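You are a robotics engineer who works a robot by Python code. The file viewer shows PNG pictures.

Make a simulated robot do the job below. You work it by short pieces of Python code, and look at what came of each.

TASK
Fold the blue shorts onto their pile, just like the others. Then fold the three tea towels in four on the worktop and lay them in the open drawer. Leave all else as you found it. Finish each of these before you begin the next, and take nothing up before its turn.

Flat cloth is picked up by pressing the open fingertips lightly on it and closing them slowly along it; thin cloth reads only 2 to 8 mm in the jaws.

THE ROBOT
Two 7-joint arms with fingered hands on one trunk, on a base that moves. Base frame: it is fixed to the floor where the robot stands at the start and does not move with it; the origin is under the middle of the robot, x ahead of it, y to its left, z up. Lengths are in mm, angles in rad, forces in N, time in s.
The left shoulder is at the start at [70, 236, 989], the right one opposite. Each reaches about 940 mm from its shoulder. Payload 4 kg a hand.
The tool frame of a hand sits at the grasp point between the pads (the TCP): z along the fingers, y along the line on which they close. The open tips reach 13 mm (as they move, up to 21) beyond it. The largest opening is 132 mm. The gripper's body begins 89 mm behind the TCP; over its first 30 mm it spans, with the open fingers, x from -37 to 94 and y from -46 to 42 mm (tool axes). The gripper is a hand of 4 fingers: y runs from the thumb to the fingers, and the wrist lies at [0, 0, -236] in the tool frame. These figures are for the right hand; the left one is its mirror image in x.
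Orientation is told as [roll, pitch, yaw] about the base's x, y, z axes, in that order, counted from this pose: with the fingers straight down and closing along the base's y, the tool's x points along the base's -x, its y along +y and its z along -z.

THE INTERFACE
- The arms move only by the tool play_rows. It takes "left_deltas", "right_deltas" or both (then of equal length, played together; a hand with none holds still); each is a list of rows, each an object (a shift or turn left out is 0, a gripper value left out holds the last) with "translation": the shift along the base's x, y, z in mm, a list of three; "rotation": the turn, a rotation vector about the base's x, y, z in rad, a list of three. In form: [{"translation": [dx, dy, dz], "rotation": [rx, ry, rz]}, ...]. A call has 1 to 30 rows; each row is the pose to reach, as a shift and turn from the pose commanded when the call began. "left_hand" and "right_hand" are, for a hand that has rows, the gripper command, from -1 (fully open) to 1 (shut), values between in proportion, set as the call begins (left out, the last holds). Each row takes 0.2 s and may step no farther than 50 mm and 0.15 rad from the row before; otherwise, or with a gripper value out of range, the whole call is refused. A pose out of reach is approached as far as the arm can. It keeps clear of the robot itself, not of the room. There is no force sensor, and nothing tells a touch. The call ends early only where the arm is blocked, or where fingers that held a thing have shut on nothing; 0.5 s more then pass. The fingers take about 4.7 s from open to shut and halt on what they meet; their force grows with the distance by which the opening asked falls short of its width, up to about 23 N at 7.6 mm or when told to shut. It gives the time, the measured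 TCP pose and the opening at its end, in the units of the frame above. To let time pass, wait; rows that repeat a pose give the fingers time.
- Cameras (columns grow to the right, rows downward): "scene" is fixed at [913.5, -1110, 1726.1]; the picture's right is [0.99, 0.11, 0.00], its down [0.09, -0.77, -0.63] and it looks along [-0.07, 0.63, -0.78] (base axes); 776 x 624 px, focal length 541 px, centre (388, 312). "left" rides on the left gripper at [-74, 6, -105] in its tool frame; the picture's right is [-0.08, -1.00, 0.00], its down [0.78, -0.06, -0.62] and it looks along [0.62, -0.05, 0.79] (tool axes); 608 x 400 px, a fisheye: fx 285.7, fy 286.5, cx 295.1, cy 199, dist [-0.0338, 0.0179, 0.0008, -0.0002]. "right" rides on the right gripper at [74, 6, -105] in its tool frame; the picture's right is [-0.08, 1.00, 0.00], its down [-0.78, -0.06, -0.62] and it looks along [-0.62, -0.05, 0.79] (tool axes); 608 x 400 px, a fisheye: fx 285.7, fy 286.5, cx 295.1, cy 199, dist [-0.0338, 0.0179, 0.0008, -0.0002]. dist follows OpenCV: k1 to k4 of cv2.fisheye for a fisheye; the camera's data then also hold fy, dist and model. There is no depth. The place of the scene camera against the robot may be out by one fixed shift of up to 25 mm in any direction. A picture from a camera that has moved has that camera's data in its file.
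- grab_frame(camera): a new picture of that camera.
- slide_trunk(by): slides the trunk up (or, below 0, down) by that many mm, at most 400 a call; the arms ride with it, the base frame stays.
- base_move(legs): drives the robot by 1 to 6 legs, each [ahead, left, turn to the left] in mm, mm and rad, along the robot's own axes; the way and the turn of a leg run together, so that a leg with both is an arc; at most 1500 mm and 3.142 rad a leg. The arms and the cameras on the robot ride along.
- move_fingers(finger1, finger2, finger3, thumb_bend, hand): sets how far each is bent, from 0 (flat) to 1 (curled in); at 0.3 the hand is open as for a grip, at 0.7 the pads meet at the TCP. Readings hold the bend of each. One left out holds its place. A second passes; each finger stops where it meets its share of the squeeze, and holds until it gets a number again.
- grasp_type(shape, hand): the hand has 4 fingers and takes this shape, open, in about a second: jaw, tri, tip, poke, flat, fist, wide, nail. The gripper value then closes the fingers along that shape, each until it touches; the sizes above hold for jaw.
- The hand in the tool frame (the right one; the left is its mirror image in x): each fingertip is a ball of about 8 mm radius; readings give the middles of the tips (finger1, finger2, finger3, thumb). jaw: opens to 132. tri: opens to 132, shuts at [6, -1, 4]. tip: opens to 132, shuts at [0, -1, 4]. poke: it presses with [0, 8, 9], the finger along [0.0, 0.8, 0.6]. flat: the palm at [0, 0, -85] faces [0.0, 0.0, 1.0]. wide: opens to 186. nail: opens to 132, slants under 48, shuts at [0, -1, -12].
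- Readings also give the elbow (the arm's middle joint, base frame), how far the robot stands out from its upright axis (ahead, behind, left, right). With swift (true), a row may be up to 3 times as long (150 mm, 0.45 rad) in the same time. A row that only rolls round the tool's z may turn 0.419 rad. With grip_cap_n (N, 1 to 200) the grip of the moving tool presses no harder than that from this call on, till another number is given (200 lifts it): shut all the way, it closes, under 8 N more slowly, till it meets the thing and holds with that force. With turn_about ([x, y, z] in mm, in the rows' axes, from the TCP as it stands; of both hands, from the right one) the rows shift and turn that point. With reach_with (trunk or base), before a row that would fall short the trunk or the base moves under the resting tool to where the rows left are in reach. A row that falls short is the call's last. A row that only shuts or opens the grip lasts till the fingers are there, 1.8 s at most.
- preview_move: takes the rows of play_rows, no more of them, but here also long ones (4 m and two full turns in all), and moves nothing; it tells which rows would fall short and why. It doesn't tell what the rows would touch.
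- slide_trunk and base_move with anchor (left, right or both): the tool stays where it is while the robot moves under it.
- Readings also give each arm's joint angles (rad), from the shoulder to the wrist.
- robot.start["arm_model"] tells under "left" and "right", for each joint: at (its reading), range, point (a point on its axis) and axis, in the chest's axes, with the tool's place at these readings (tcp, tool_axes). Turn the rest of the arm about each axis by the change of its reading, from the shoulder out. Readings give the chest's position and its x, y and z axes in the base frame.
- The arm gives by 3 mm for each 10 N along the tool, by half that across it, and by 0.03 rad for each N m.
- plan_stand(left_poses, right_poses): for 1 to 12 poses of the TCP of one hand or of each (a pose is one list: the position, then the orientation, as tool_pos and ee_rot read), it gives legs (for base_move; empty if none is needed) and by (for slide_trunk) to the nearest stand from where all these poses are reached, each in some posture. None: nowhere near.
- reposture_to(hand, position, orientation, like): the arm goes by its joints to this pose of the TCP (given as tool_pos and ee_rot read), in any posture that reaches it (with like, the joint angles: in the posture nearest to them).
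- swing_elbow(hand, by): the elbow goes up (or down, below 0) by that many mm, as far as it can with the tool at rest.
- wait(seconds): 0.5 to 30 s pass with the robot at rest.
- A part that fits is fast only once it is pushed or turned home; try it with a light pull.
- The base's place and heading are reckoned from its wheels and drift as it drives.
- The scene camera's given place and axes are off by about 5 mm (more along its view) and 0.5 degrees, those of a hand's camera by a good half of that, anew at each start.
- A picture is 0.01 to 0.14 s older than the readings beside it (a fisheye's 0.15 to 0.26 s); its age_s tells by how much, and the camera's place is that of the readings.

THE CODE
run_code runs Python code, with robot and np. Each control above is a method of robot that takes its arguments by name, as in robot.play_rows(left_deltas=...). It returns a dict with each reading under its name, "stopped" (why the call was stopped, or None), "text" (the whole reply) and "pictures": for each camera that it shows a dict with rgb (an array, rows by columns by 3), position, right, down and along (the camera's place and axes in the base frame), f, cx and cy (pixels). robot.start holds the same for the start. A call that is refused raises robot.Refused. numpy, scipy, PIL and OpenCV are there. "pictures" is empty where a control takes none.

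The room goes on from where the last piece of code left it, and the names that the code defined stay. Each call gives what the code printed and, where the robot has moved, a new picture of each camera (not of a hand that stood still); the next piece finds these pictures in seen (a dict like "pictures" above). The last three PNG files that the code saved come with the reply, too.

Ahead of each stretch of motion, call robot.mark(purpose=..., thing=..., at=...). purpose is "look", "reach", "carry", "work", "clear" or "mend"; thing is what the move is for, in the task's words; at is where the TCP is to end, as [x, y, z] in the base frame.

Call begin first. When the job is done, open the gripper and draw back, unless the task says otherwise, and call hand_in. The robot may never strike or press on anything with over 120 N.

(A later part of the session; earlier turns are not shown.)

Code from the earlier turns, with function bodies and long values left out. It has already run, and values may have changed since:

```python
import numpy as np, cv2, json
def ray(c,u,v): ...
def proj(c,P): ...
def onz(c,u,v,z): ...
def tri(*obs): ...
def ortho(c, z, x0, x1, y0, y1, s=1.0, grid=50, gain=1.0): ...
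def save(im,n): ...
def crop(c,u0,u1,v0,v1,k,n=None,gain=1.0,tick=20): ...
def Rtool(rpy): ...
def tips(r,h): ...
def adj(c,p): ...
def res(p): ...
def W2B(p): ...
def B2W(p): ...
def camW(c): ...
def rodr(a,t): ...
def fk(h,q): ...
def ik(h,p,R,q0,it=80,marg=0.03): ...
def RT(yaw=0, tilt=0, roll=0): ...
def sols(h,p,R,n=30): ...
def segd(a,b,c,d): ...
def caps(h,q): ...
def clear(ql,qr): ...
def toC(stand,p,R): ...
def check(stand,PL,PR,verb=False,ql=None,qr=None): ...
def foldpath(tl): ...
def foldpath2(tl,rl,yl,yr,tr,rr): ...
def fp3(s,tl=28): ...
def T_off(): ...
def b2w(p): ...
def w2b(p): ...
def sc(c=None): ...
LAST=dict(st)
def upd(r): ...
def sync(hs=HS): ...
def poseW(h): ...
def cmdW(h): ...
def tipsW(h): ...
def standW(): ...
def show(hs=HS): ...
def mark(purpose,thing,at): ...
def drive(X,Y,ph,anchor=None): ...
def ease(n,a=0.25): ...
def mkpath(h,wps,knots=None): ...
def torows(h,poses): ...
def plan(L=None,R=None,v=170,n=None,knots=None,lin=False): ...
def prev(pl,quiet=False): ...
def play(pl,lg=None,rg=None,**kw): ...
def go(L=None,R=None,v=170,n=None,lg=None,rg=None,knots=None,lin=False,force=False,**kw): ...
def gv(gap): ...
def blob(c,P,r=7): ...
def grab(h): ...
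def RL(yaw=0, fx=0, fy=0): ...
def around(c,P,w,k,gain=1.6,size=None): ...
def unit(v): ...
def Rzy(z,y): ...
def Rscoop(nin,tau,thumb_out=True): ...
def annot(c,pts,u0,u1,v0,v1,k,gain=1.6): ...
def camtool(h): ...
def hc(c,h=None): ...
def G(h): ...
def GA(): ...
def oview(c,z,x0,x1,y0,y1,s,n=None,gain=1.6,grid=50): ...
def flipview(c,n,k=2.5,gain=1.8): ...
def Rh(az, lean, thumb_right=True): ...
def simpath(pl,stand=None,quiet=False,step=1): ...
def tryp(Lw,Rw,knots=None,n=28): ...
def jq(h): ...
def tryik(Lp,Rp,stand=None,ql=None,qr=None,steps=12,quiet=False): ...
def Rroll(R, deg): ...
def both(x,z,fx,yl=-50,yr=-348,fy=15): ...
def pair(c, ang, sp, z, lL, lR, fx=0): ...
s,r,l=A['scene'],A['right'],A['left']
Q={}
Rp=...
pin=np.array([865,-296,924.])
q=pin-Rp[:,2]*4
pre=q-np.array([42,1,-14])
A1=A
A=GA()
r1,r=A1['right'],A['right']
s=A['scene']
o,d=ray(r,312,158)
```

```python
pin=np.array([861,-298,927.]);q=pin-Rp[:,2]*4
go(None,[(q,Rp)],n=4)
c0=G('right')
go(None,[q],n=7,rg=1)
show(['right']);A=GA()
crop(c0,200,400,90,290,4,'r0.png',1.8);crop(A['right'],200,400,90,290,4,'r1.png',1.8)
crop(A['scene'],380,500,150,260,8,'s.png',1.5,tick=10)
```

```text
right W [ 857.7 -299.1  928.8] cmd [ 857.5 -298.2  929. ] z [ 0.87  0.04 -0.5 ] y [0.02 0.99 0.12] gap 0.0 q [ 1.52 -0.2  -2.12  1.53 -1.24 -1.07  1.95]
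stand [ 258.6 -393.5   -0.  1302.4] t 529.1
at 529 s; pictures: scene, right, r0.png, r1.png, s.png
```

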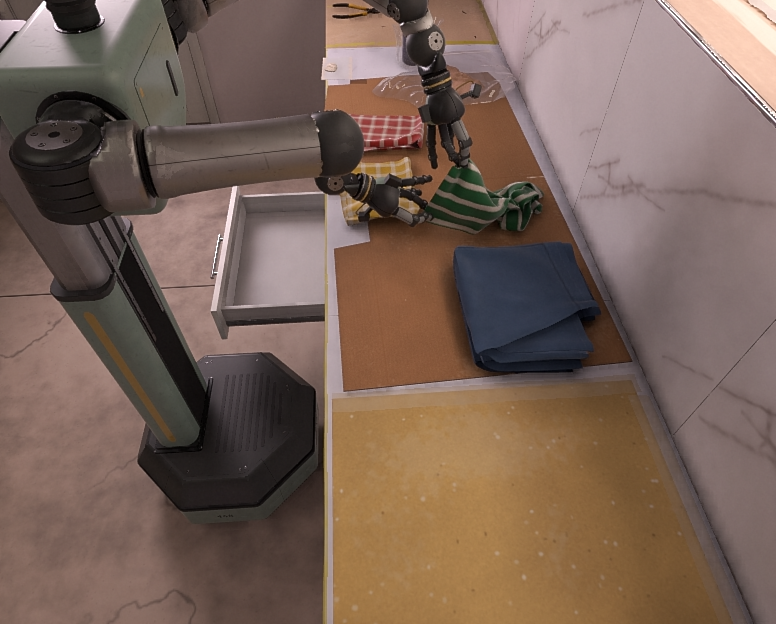

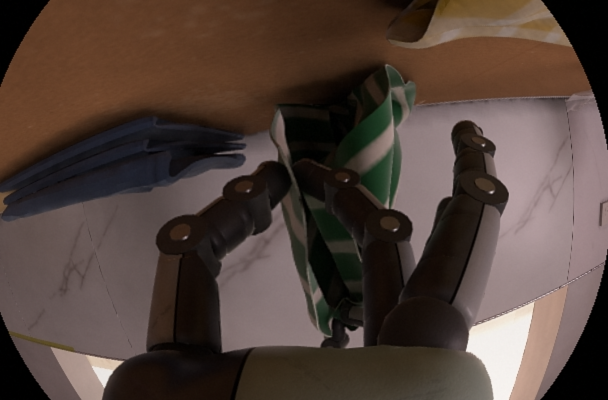

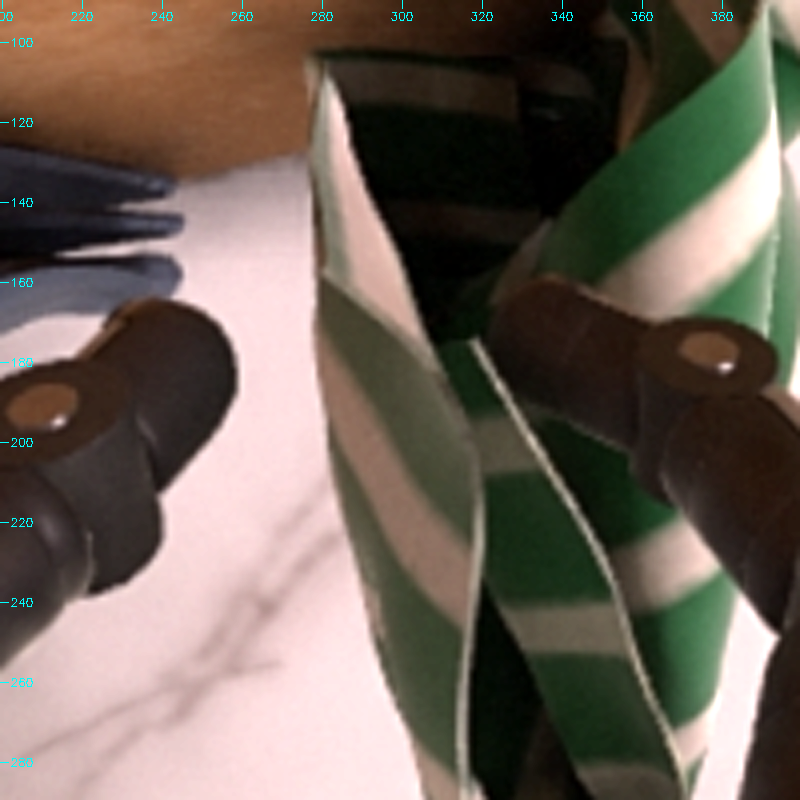

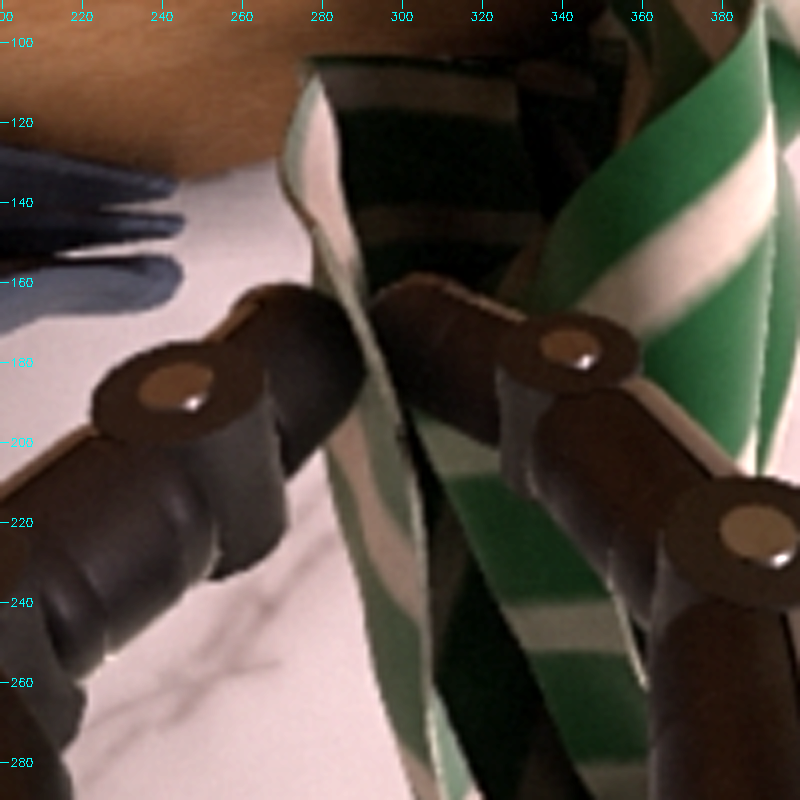

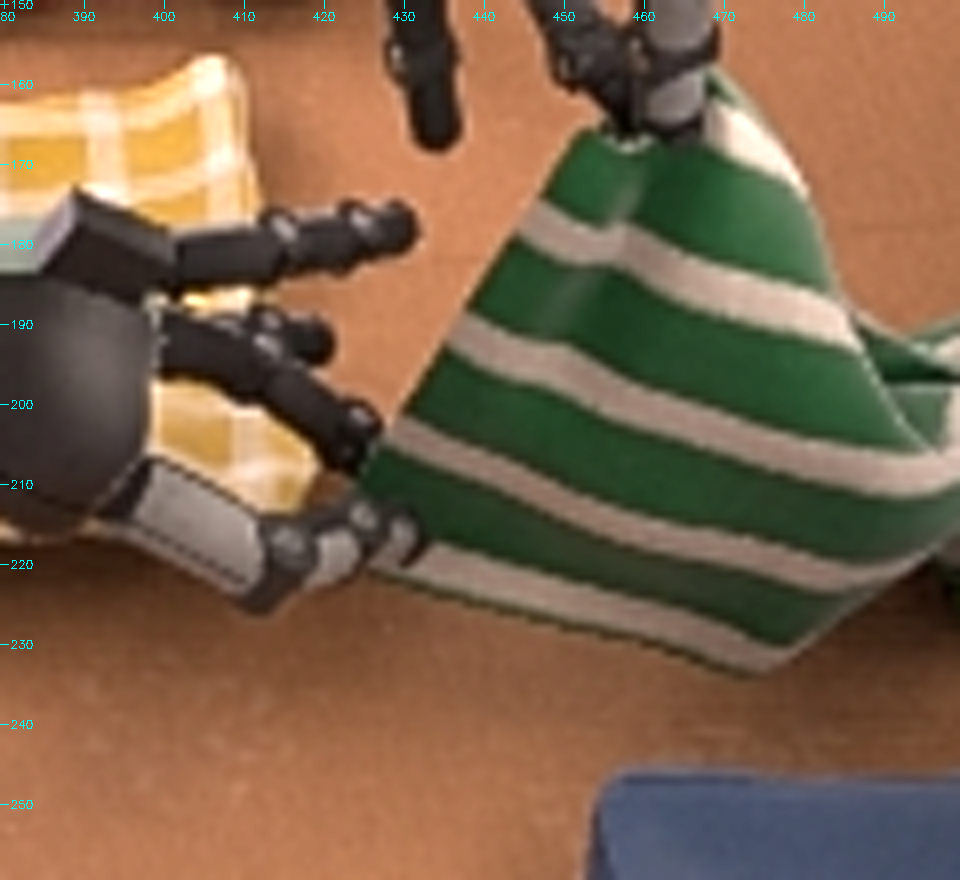

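```python
print('corner2',tri((r,312,158),(c0,317.5,174)))
print('st',tri((r,322,177),(c0,329,194)),tri((r,340,214),(c0,352,238)),tri((r,357,252),(c0,370,279)))
crop(A['left'],100,420,0,300,3,'l.png',1.8)
crop(r1,330,400,100,200,9,'r.png',2.0)
```

```text
corner2 (array([ 919.4, -285.3,  930.1]), [0.5, 0.5])
st (array([ 949.5, -279. ,  949.1]), [0.3, 0.3]) (array([ 926.7, -269.1,  981.3]), [0.5, 0.5]) (array([ 935.6, -258.2, 1021.5]), [0.5, 0.5])
at 529 s; pictures: l.png, r.png
```

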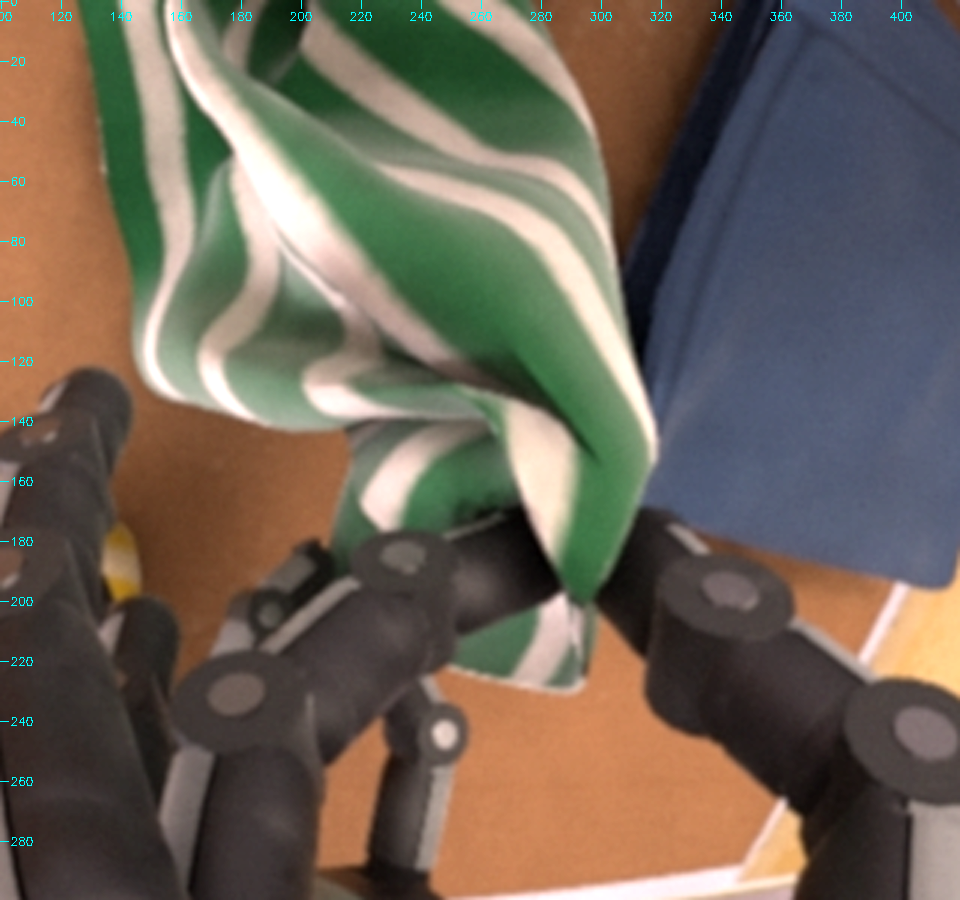

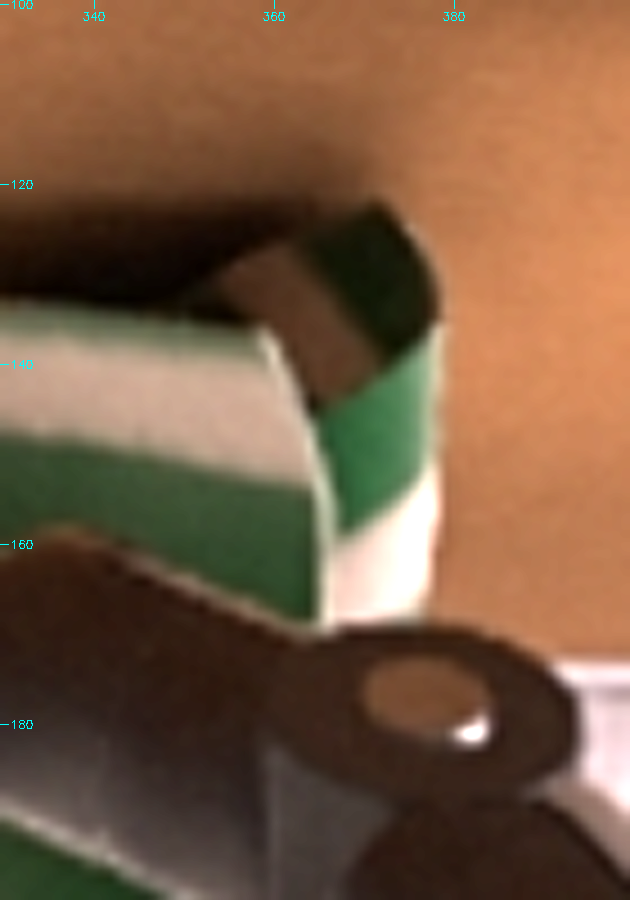

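```python
L1=[(np.array([928,-262,1060.]),RL(25,18,-28))]
R1=[(np.array([845,-345,985.]),RL(35,45,8)),(np.array([848,-375,1075.]),RL(70,30,8))]
L2=[(np.array([920,-215,1085.]),RL(40,18,-32)),(np.array([840,-130,1060.]),RL(95,25,-32)),(np.array([775,-130,1020.]),Rh(-45,48,False))]
R2=[(np.array([852,-372,1115.]),RL(85,26,6)),(np.array([865,-345,1215.]),RL(110,24,4)),(np.array([870,-325,1275.]),RL(125,24,3))]
tryik(L1*2+L2+[(np.array([870,-250,970.]),Rh(-45,60,False))],R1+R2+R2[-1:])
print(tryp(L1+L2,R1[1:]+R2,knots=[.3,.45,.75,1]))
```

```text
[np.float64(0.0), np.float64(0.0)] clr 79 [ 1.81  0.71 -1.89  1.56 -0.83  0.22 -1.67] [ 1.88 -0.03 -2.17  1.83 -1.01 -0.63  1.28]
[np.float64(0.0), np.float64(0.0)] clr 79 [ 1.81  0.71 -1.89  1.56 -0.83  0.22 -1.67] [ 2.16  0.13 -2.15  1.85 -0.88 -0.1   0.51]
[np.float64(0.0), np.float64(0.1)] clr 114 [ 1.81  0.85 -1.83  1.58 -0.86  0.31 -1.49] [ 2.25  0.1  -2.15  1.76 -0.89  0.12  0.2 ]
[np.float64(0.0), np.float64(0.0)] clr 205 [ 1.68  1.26 -1.71  1.93 -0.84  0.13 -0.63] [ 2.42 -0.02 -2.16  1.53 -0.92  0.46 -0.31]
[np.float64(0.0), np.float64(0.1)] clr 266 [ 1.5   1.5  -1.76  2.18 -0.53 -0.01 -0.19] [ 2.52 -0.12 -2.2   1.37 -0.92  0.65 -0.61]
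[np.float64(0.1), np.float64(0.1)] clr 217 [ 1.32  1.08 -1.85  1.92 -0.07 -0.15 -0.24] [ 2.52 -0.12 -2.2   1.37 -0.92  0.65 -0.61]
n 37 every row is in reach
True
at 529 s; pictures: scene
```

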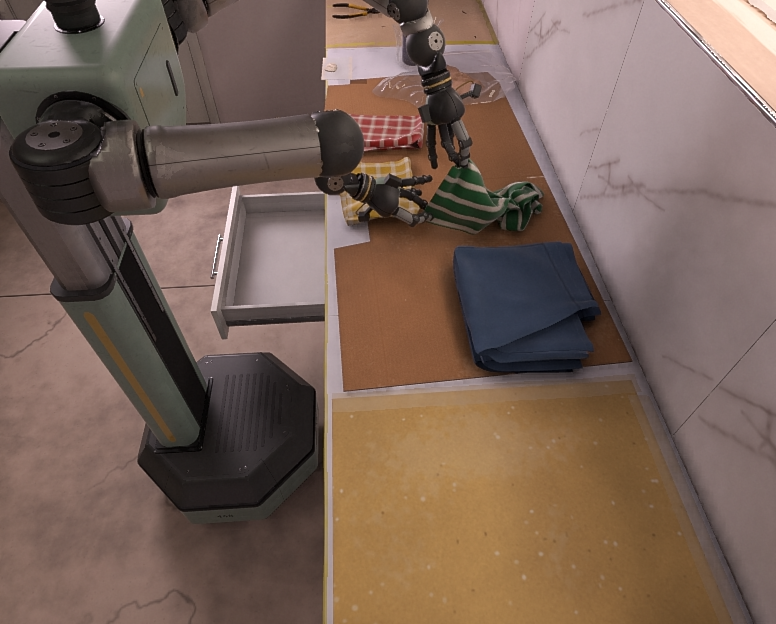

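```python
mark('work','green tea towel: lift by its corner',[870,-325,1275])
R1[1]=(np.array([850,-368,1075.]),RL(70,30,8))
go(L1,R1,v=170)
go([L1[0]],[R1[1]],n=3,lg=gv(30))
go(L2,R2,v=180)
show();A=GA()
crop(A['scene'],400,560,50,260,5,'s.png',1.5,tick=10)
crop(A['left'],130,480,50,380,3,'l.png',1.7)
crop(A['right'],160,440,30,330,3.2,'r.png',1.8)
```

```text
left W [ 775.3 -131.  1021. ] cmd [ 775. -130. 1020.] z [ 0.52 -0.52 -0.67] y [-0.71 -0.71  0.  ] gap 29.2 q [ 1.52  1.51 -1.77  2.2  -0.55 -0.02 -0.18]
right W [ 870.7 -325.5 1274.9] cmd [ 870. -325. 1275.] z [ 0.41  0.05 -0.91] y [-0.75 -0.55 -0.36] gap 0.0 q [ 2.47 -0.08 -2.1   1.35 -1.05  0.59 -0.68]
stand [ 258.6 -393.5   -0.  1302. ] t 539.6
at 541 s; pictures: scene, right, left, s.png, l.png, r.png
```

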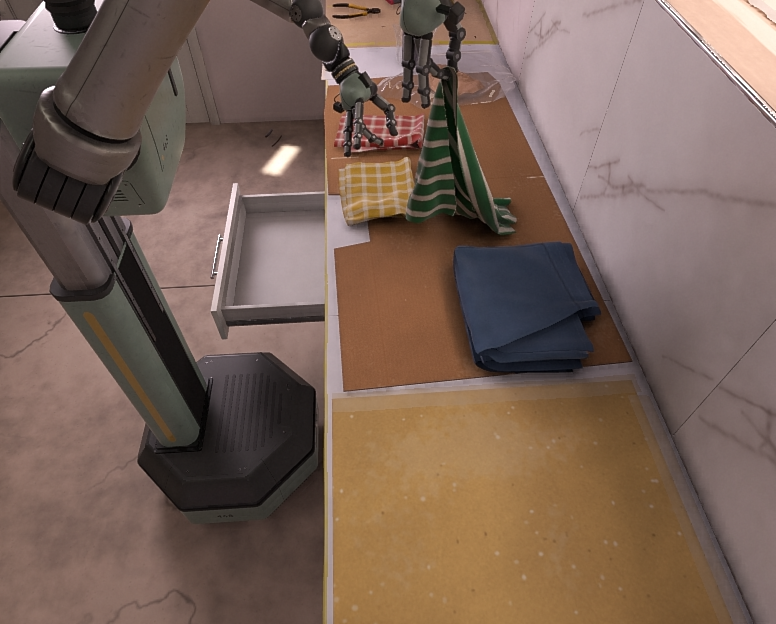

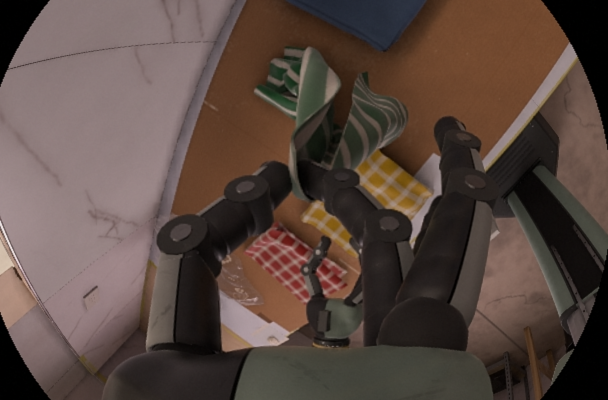

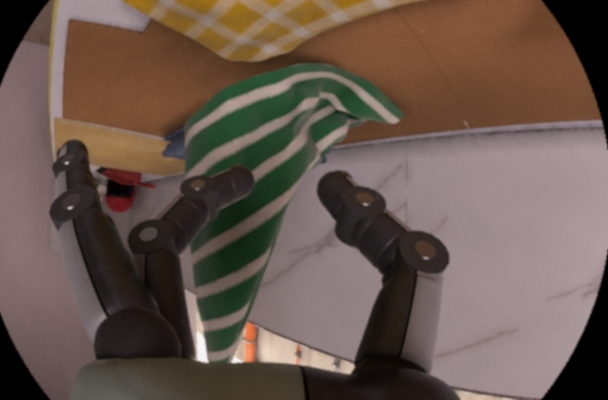

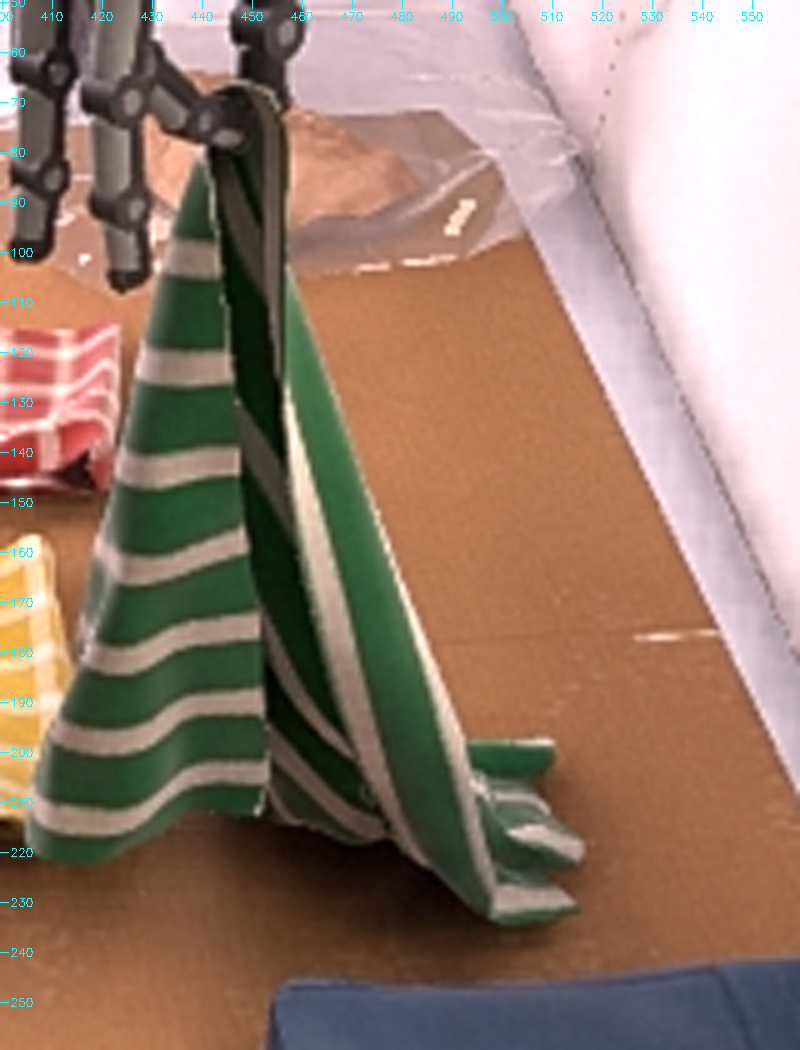

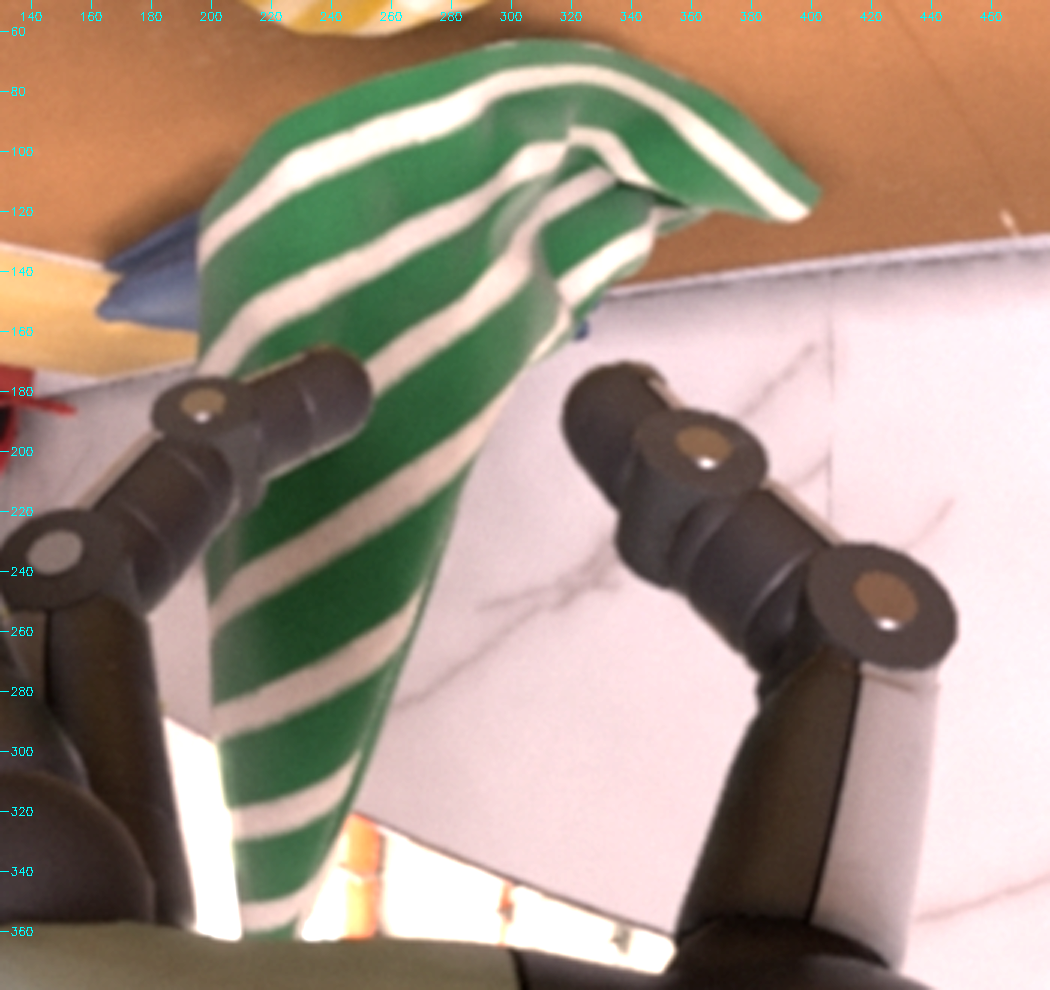

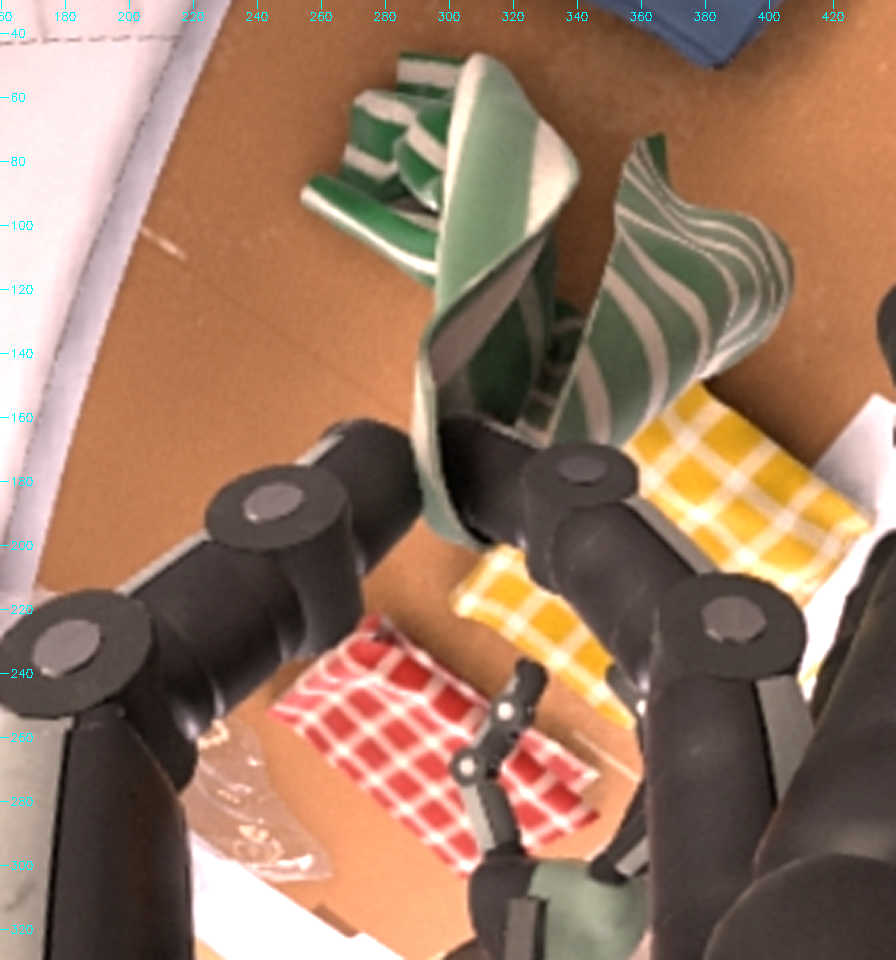

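```python
s,r,l=A['scene'],A['right'],A['left']
print(tri((s,452,212),(r,366,72)),tri((s,412,222),(r,403,112)))
print(LAST['trunk travel left (down, up)'])
st=np.array([135,-500,0,1440.])
Lp=[(np.array([652,-237,1160.]),Rh(-45,48,False)),(np.array([720,-330,1190.]),Rh(-90,55,False)),(np.array([735,-410,1175.]),Rh(-110,60,False)),(np.array([640,-340,1300.]),RL(100,15,-30)),(np.array([585,-335,1375.]),RL(90,22,-15))]
Rp_=[(np.array([747,-432,1415.]),RL(125,24,3)),(np.array([720,-470,1470.]),RL(200,24,3)),(np.array([720,-470,1470.]),RL(200,24,3)),(np.array([640,-600,1420.]),RL(130,24,3)),(np.array([585,-645,1375.]),RL(90,30,8))]
q=tryik(Lp,Rp_,st)
```

```text
(array([ 904.3, -357.4,  976. ]), [0.4, 0.4]) (array([ 824. , -337.7,  935.4]), [2.2, 2.2])
[-781.0, 159.0]
[np.float64(0.1), np.float64(0.1)] clr 266 [ 1.52  1.5  -1.77  2.18 -0.54 -0.01 -0.19] [ 2.46 -0.09 -2.11  1.33 -1.05  0.6  -0.7 ]
[np.float64(0.1), np.float64(0.0)] clr 236 [ 1.61  0.96 -1.8   1.51 -0.71  0.8  -0.72] [ 2.73 -0.06 -2.33  1.49 -0.75  0.8  -1.85]
[np.float64(0.1), np.float64(0.0)] clr 202 [ 1.61  0.55 -1.97  1.09 -0.73  1.19 -0.97] [ 2.73 -0.06 -2.33  1.49 -0.75  0.8  -1.85]
[np.float64(0.0), np.float64(0.0)] clr 226 [ 1.94  1.09 -1.61  2.13 -1.13  0.28 -0.13] [ 2.74  0.43 -2.15  2.03 -1.01  0.51 -0.69]
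[np.float64(0.0), np.float64(0.0)] clr 250 [ 2.22  0.96 -1.51  2.31 -1.42  0.33 -0.05] [ 2.76  0.72 -2.11  2.42 -1.04  0.26  0.15]
at 541 s; pictures: none, as the robot has not moved
```

```python
mark('carry','green tea towel',[720,-470,1470])
upd(robot.slide_trunk(by=138));sync()
d=np.array([123.6,106.5,0])
Lw=[(np.array([695,-285,1200.])+d,Rh(-80,52,False))]
Rw=[(np.array([735,-450,1462.])+d,RL(160,24,3)),(np.array([720,-470,1470.])+d,RL(200,24,3))]
go(Lw,Rw,v=170)
drive(135,-500,0)
show();A=GA()
crop(A['scene'],290,480,0,300,3.6,'s.png',1.5)
crop(A['left'],130,480,20,380,3,'l.png',1.7)
crop(A['right'],160,440,30,330,3.2,'r.png',1.8)
```

```text
left W [ 697.2 -280.9 1201.9] cmd [ 697.2 -280.9 1201.9] z [ 0.14 -0.78 -0.61] y [-0.98 -0.18 -0.  ] gap 29.2 q [ 1.64  1.19 -1.77  1.75 -0.72  0.62 -0.6 ]
right W [ 721.5 -467.1 1472.3] cmd [ 721.5 -467.1 1472.3] z [ 0.41  0.05 -0.91] y [ 0.31 -0.95  0.09] gap 0.0 q [ 2.64  0.   -2.15  1.46 -1.01  0.71 -1.98]
stand [ 136.5 -494.9   -0.1 1441.2] t 549.6
at 551 s; pictures: scene, right, left, s.png, l.png, r.png
```

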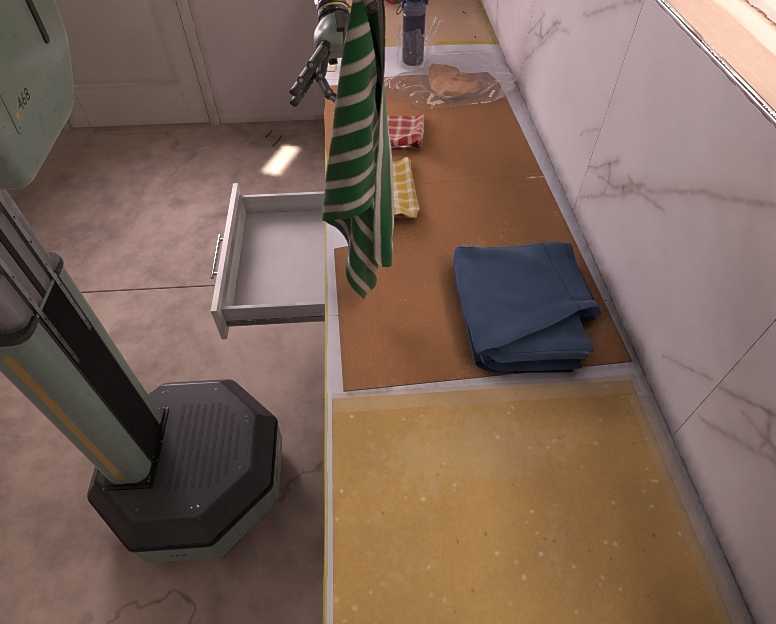

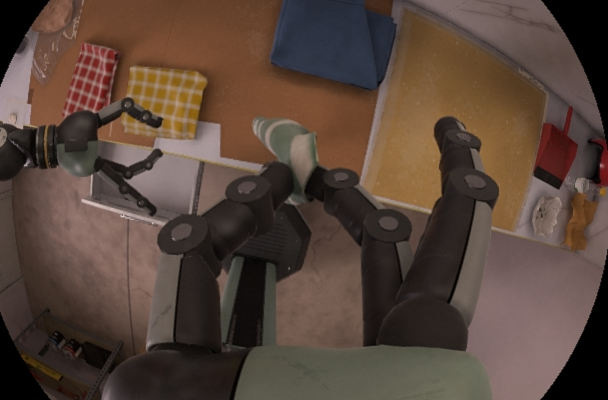

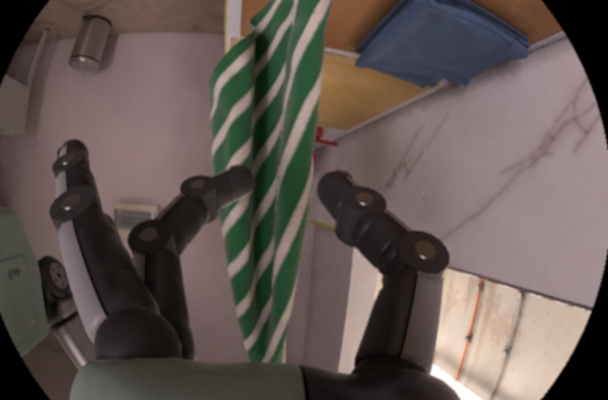

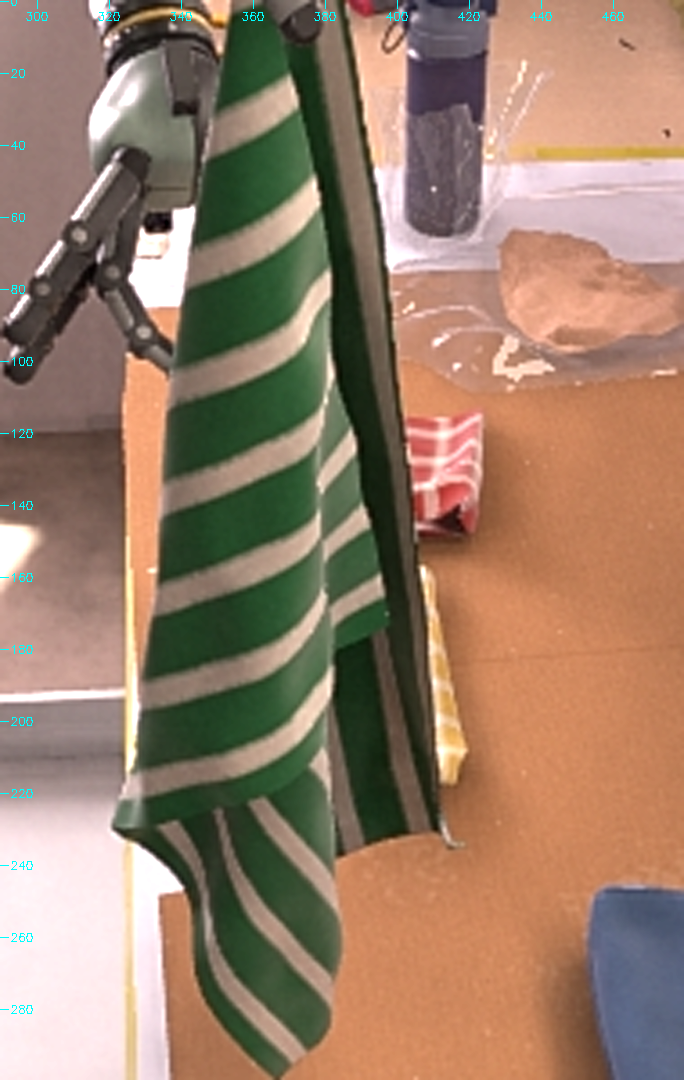

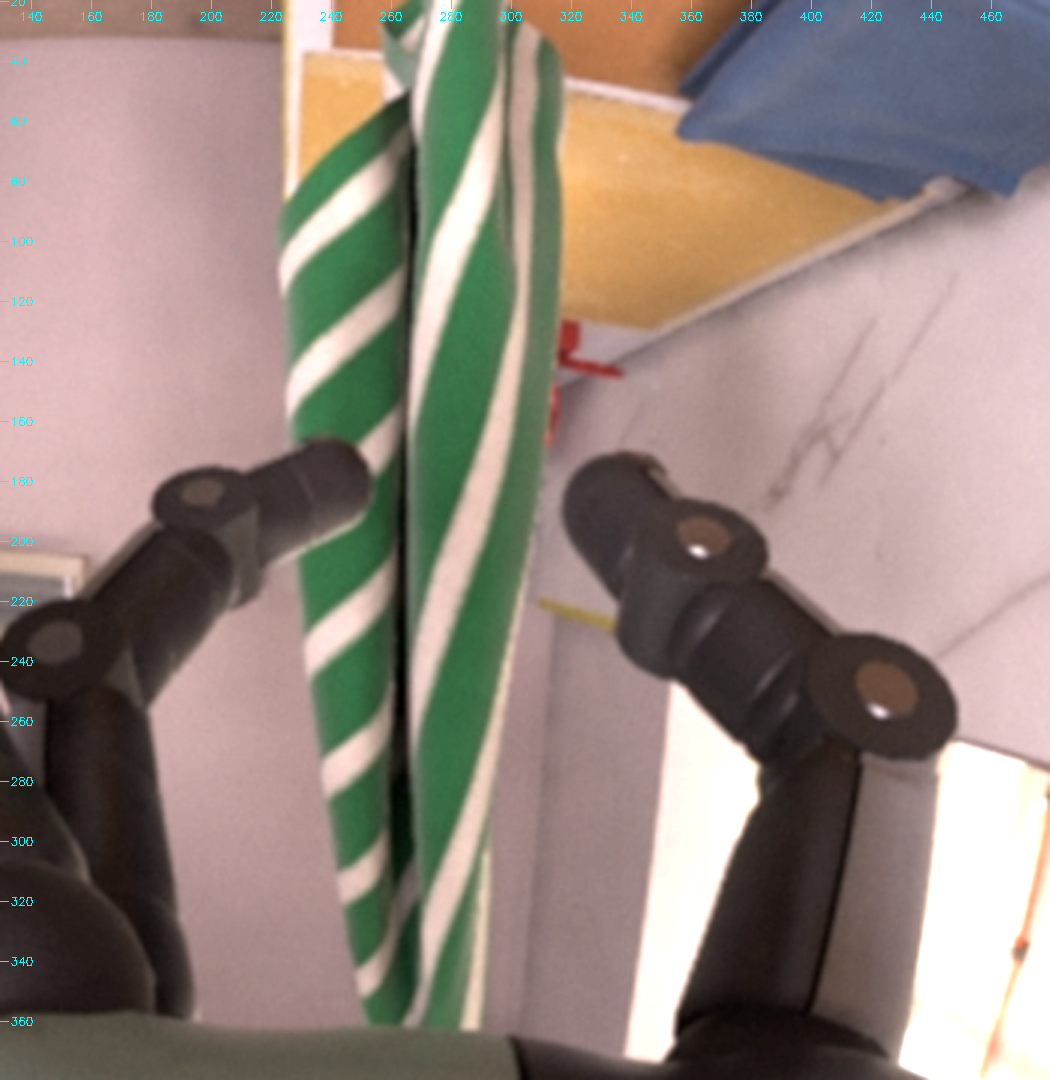

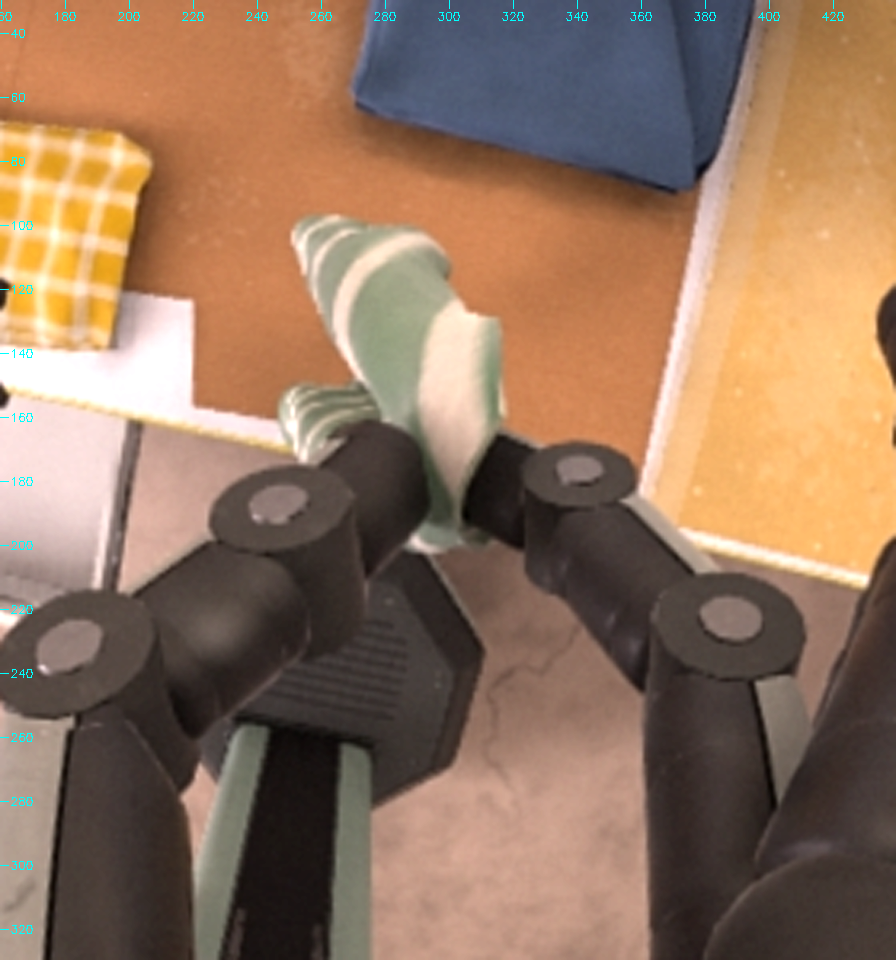

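```python
A=GA();B=GA()
print([float(np.abs(A[k]['rgb'].astype(int)-B[k]['rgb']).mean()) for k in A])
A=B
crop(A['scene'],290,480,0,310,3.6,'s.png',1.6)
crop(A['left'],130,480,0,380,3,'l.png',1.7)
crop(A['right'],220,360,70,230,6,'r.png',1.8)
```

```text
[1.2601413120098688, 3.5088678728070177, 5.571765350877193]
at 558 s; pictures: s.png, l.png, r.png
```

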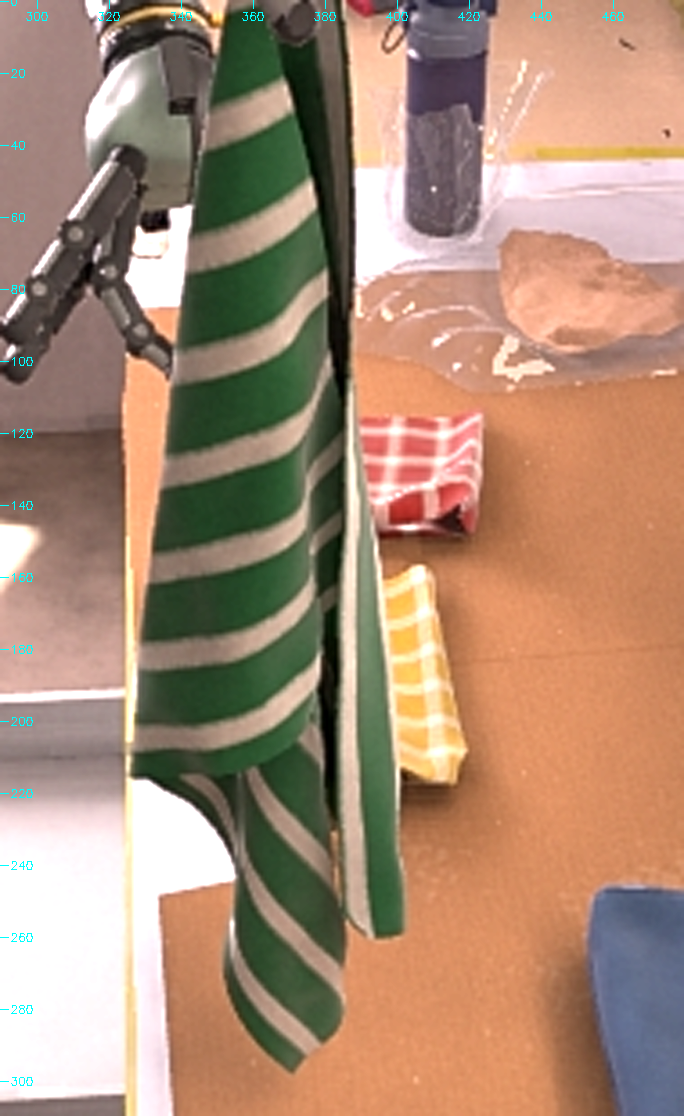

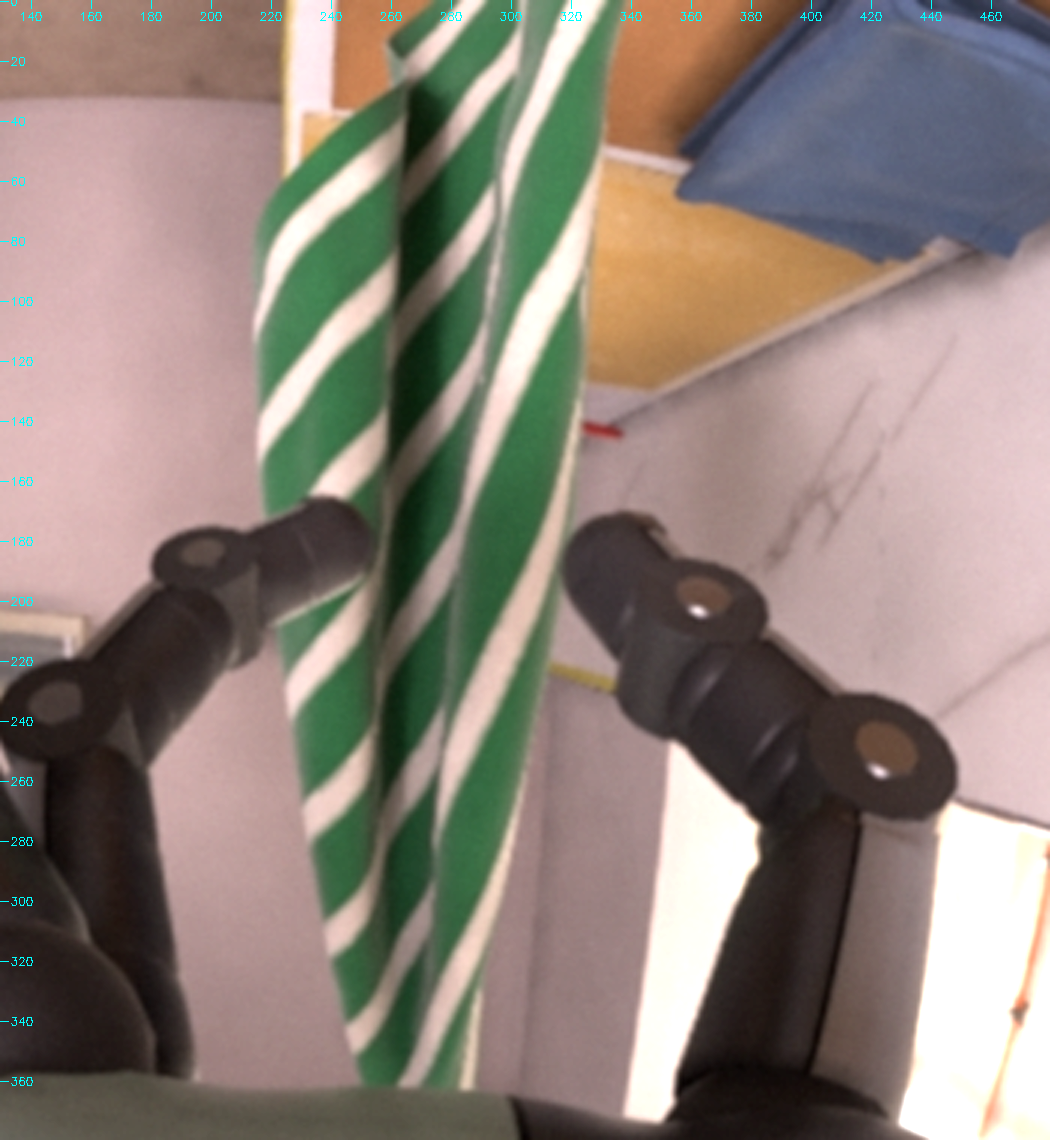

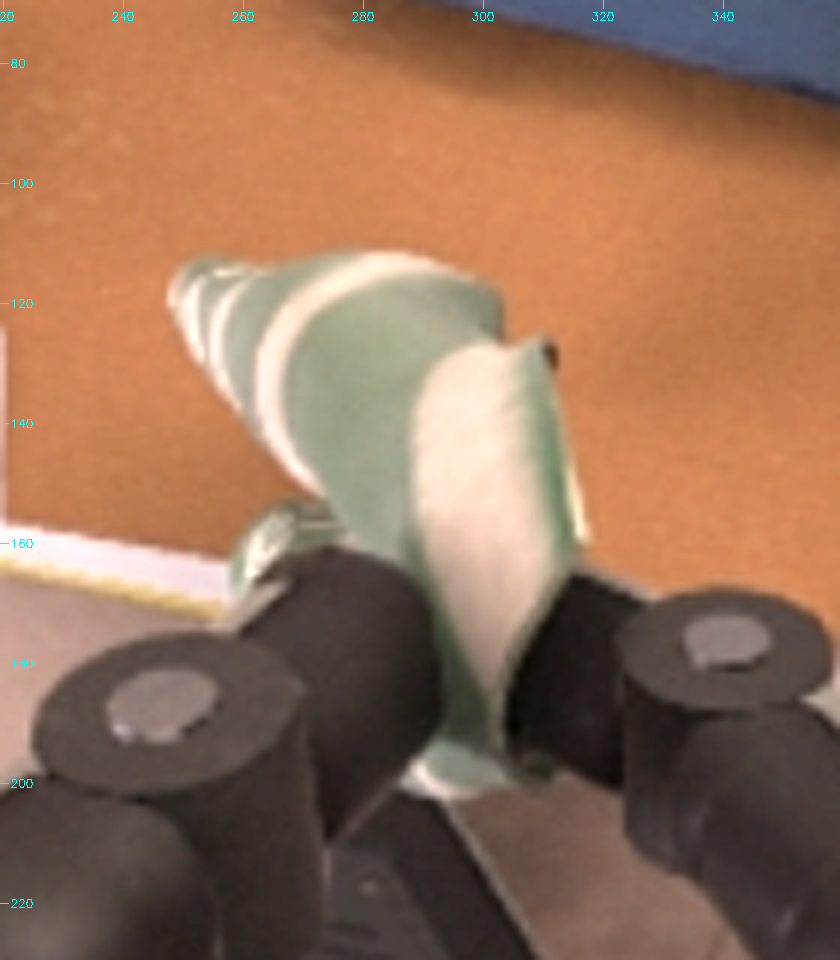

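```python
Rw=[(np.array([728,-480,1468.]),RL(135,15,15)),(np.array([740,-490,1462.]),RL(75,15,32)),(np.array([745,-490,1420.]),RL(60,20,32))]
Lw=[(np.array([610,-320,1090.]),Rh(-50,55,False))]
tryik(Lw*3,Rw)
mark('reach','green tea towel: second corner',[610,-320,1090])
go(Lw,Rw,v=170)
upd(robot.wait(seconds=1.5))
show();A=GA()
crop(A['scene'],290,480,0,330,3.4,'s.png',1.6)
crop(A['left'],130,480,0,380,3,'l.png',1.7)
crop(A['right'],130,450,0,300,3,'r.png',1.8)
```

```text
[np.float64(0.1), np.float64(0.0)] clr 341 [ 1.24  1.38 -1.9   2.24 -0.1  -0.16 -0.42] [ 2.41  0.19 -1.92  1.34 -1.2   0.69 -1.04]
[np.float64(0.1), np.float64(0.0)] clr 341 [ 1.24  1.38 -1.9   2.24 -0.1  -0.16 -0.42] [ 2.14  0.45 -1.58  1.47 -1.2   0.48  0.03]
[np.float64(0.1), np.float64(0.2)] clr 327 [ 1.24  1.38 -1.9   2.24 -0.1  -0.16 -0.42] [ 2.04  0.51 -1.53  1.62 -1.15  0.28  0.35]
left W [ 611.  -319.  1089.5] cmd [ 610. -320. 1090.] z [ 0.52 -0.63 -0.57] y [-0.77 -0.64  0.  ] gap 29.2 q [ 1.23  1.4  -1.88  2.25 -0.1  -0.15 -0.43]
right W [ 746.7 -488.1 1419.5] cmd [ 745. -490. 1420.] z [ 0.34  0.5  -0.8 ] y [-0.81  0.58  0.02] gap 0.0 q [ 2.06  0.52 -1.55  1.65 -1.14  0.28  0.38]
stand [ 136.8 -494.8   -0.1 1440.3] t 565.9
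at 566 s; pictures: scene, right, left, s.png, l.png, r.png
```

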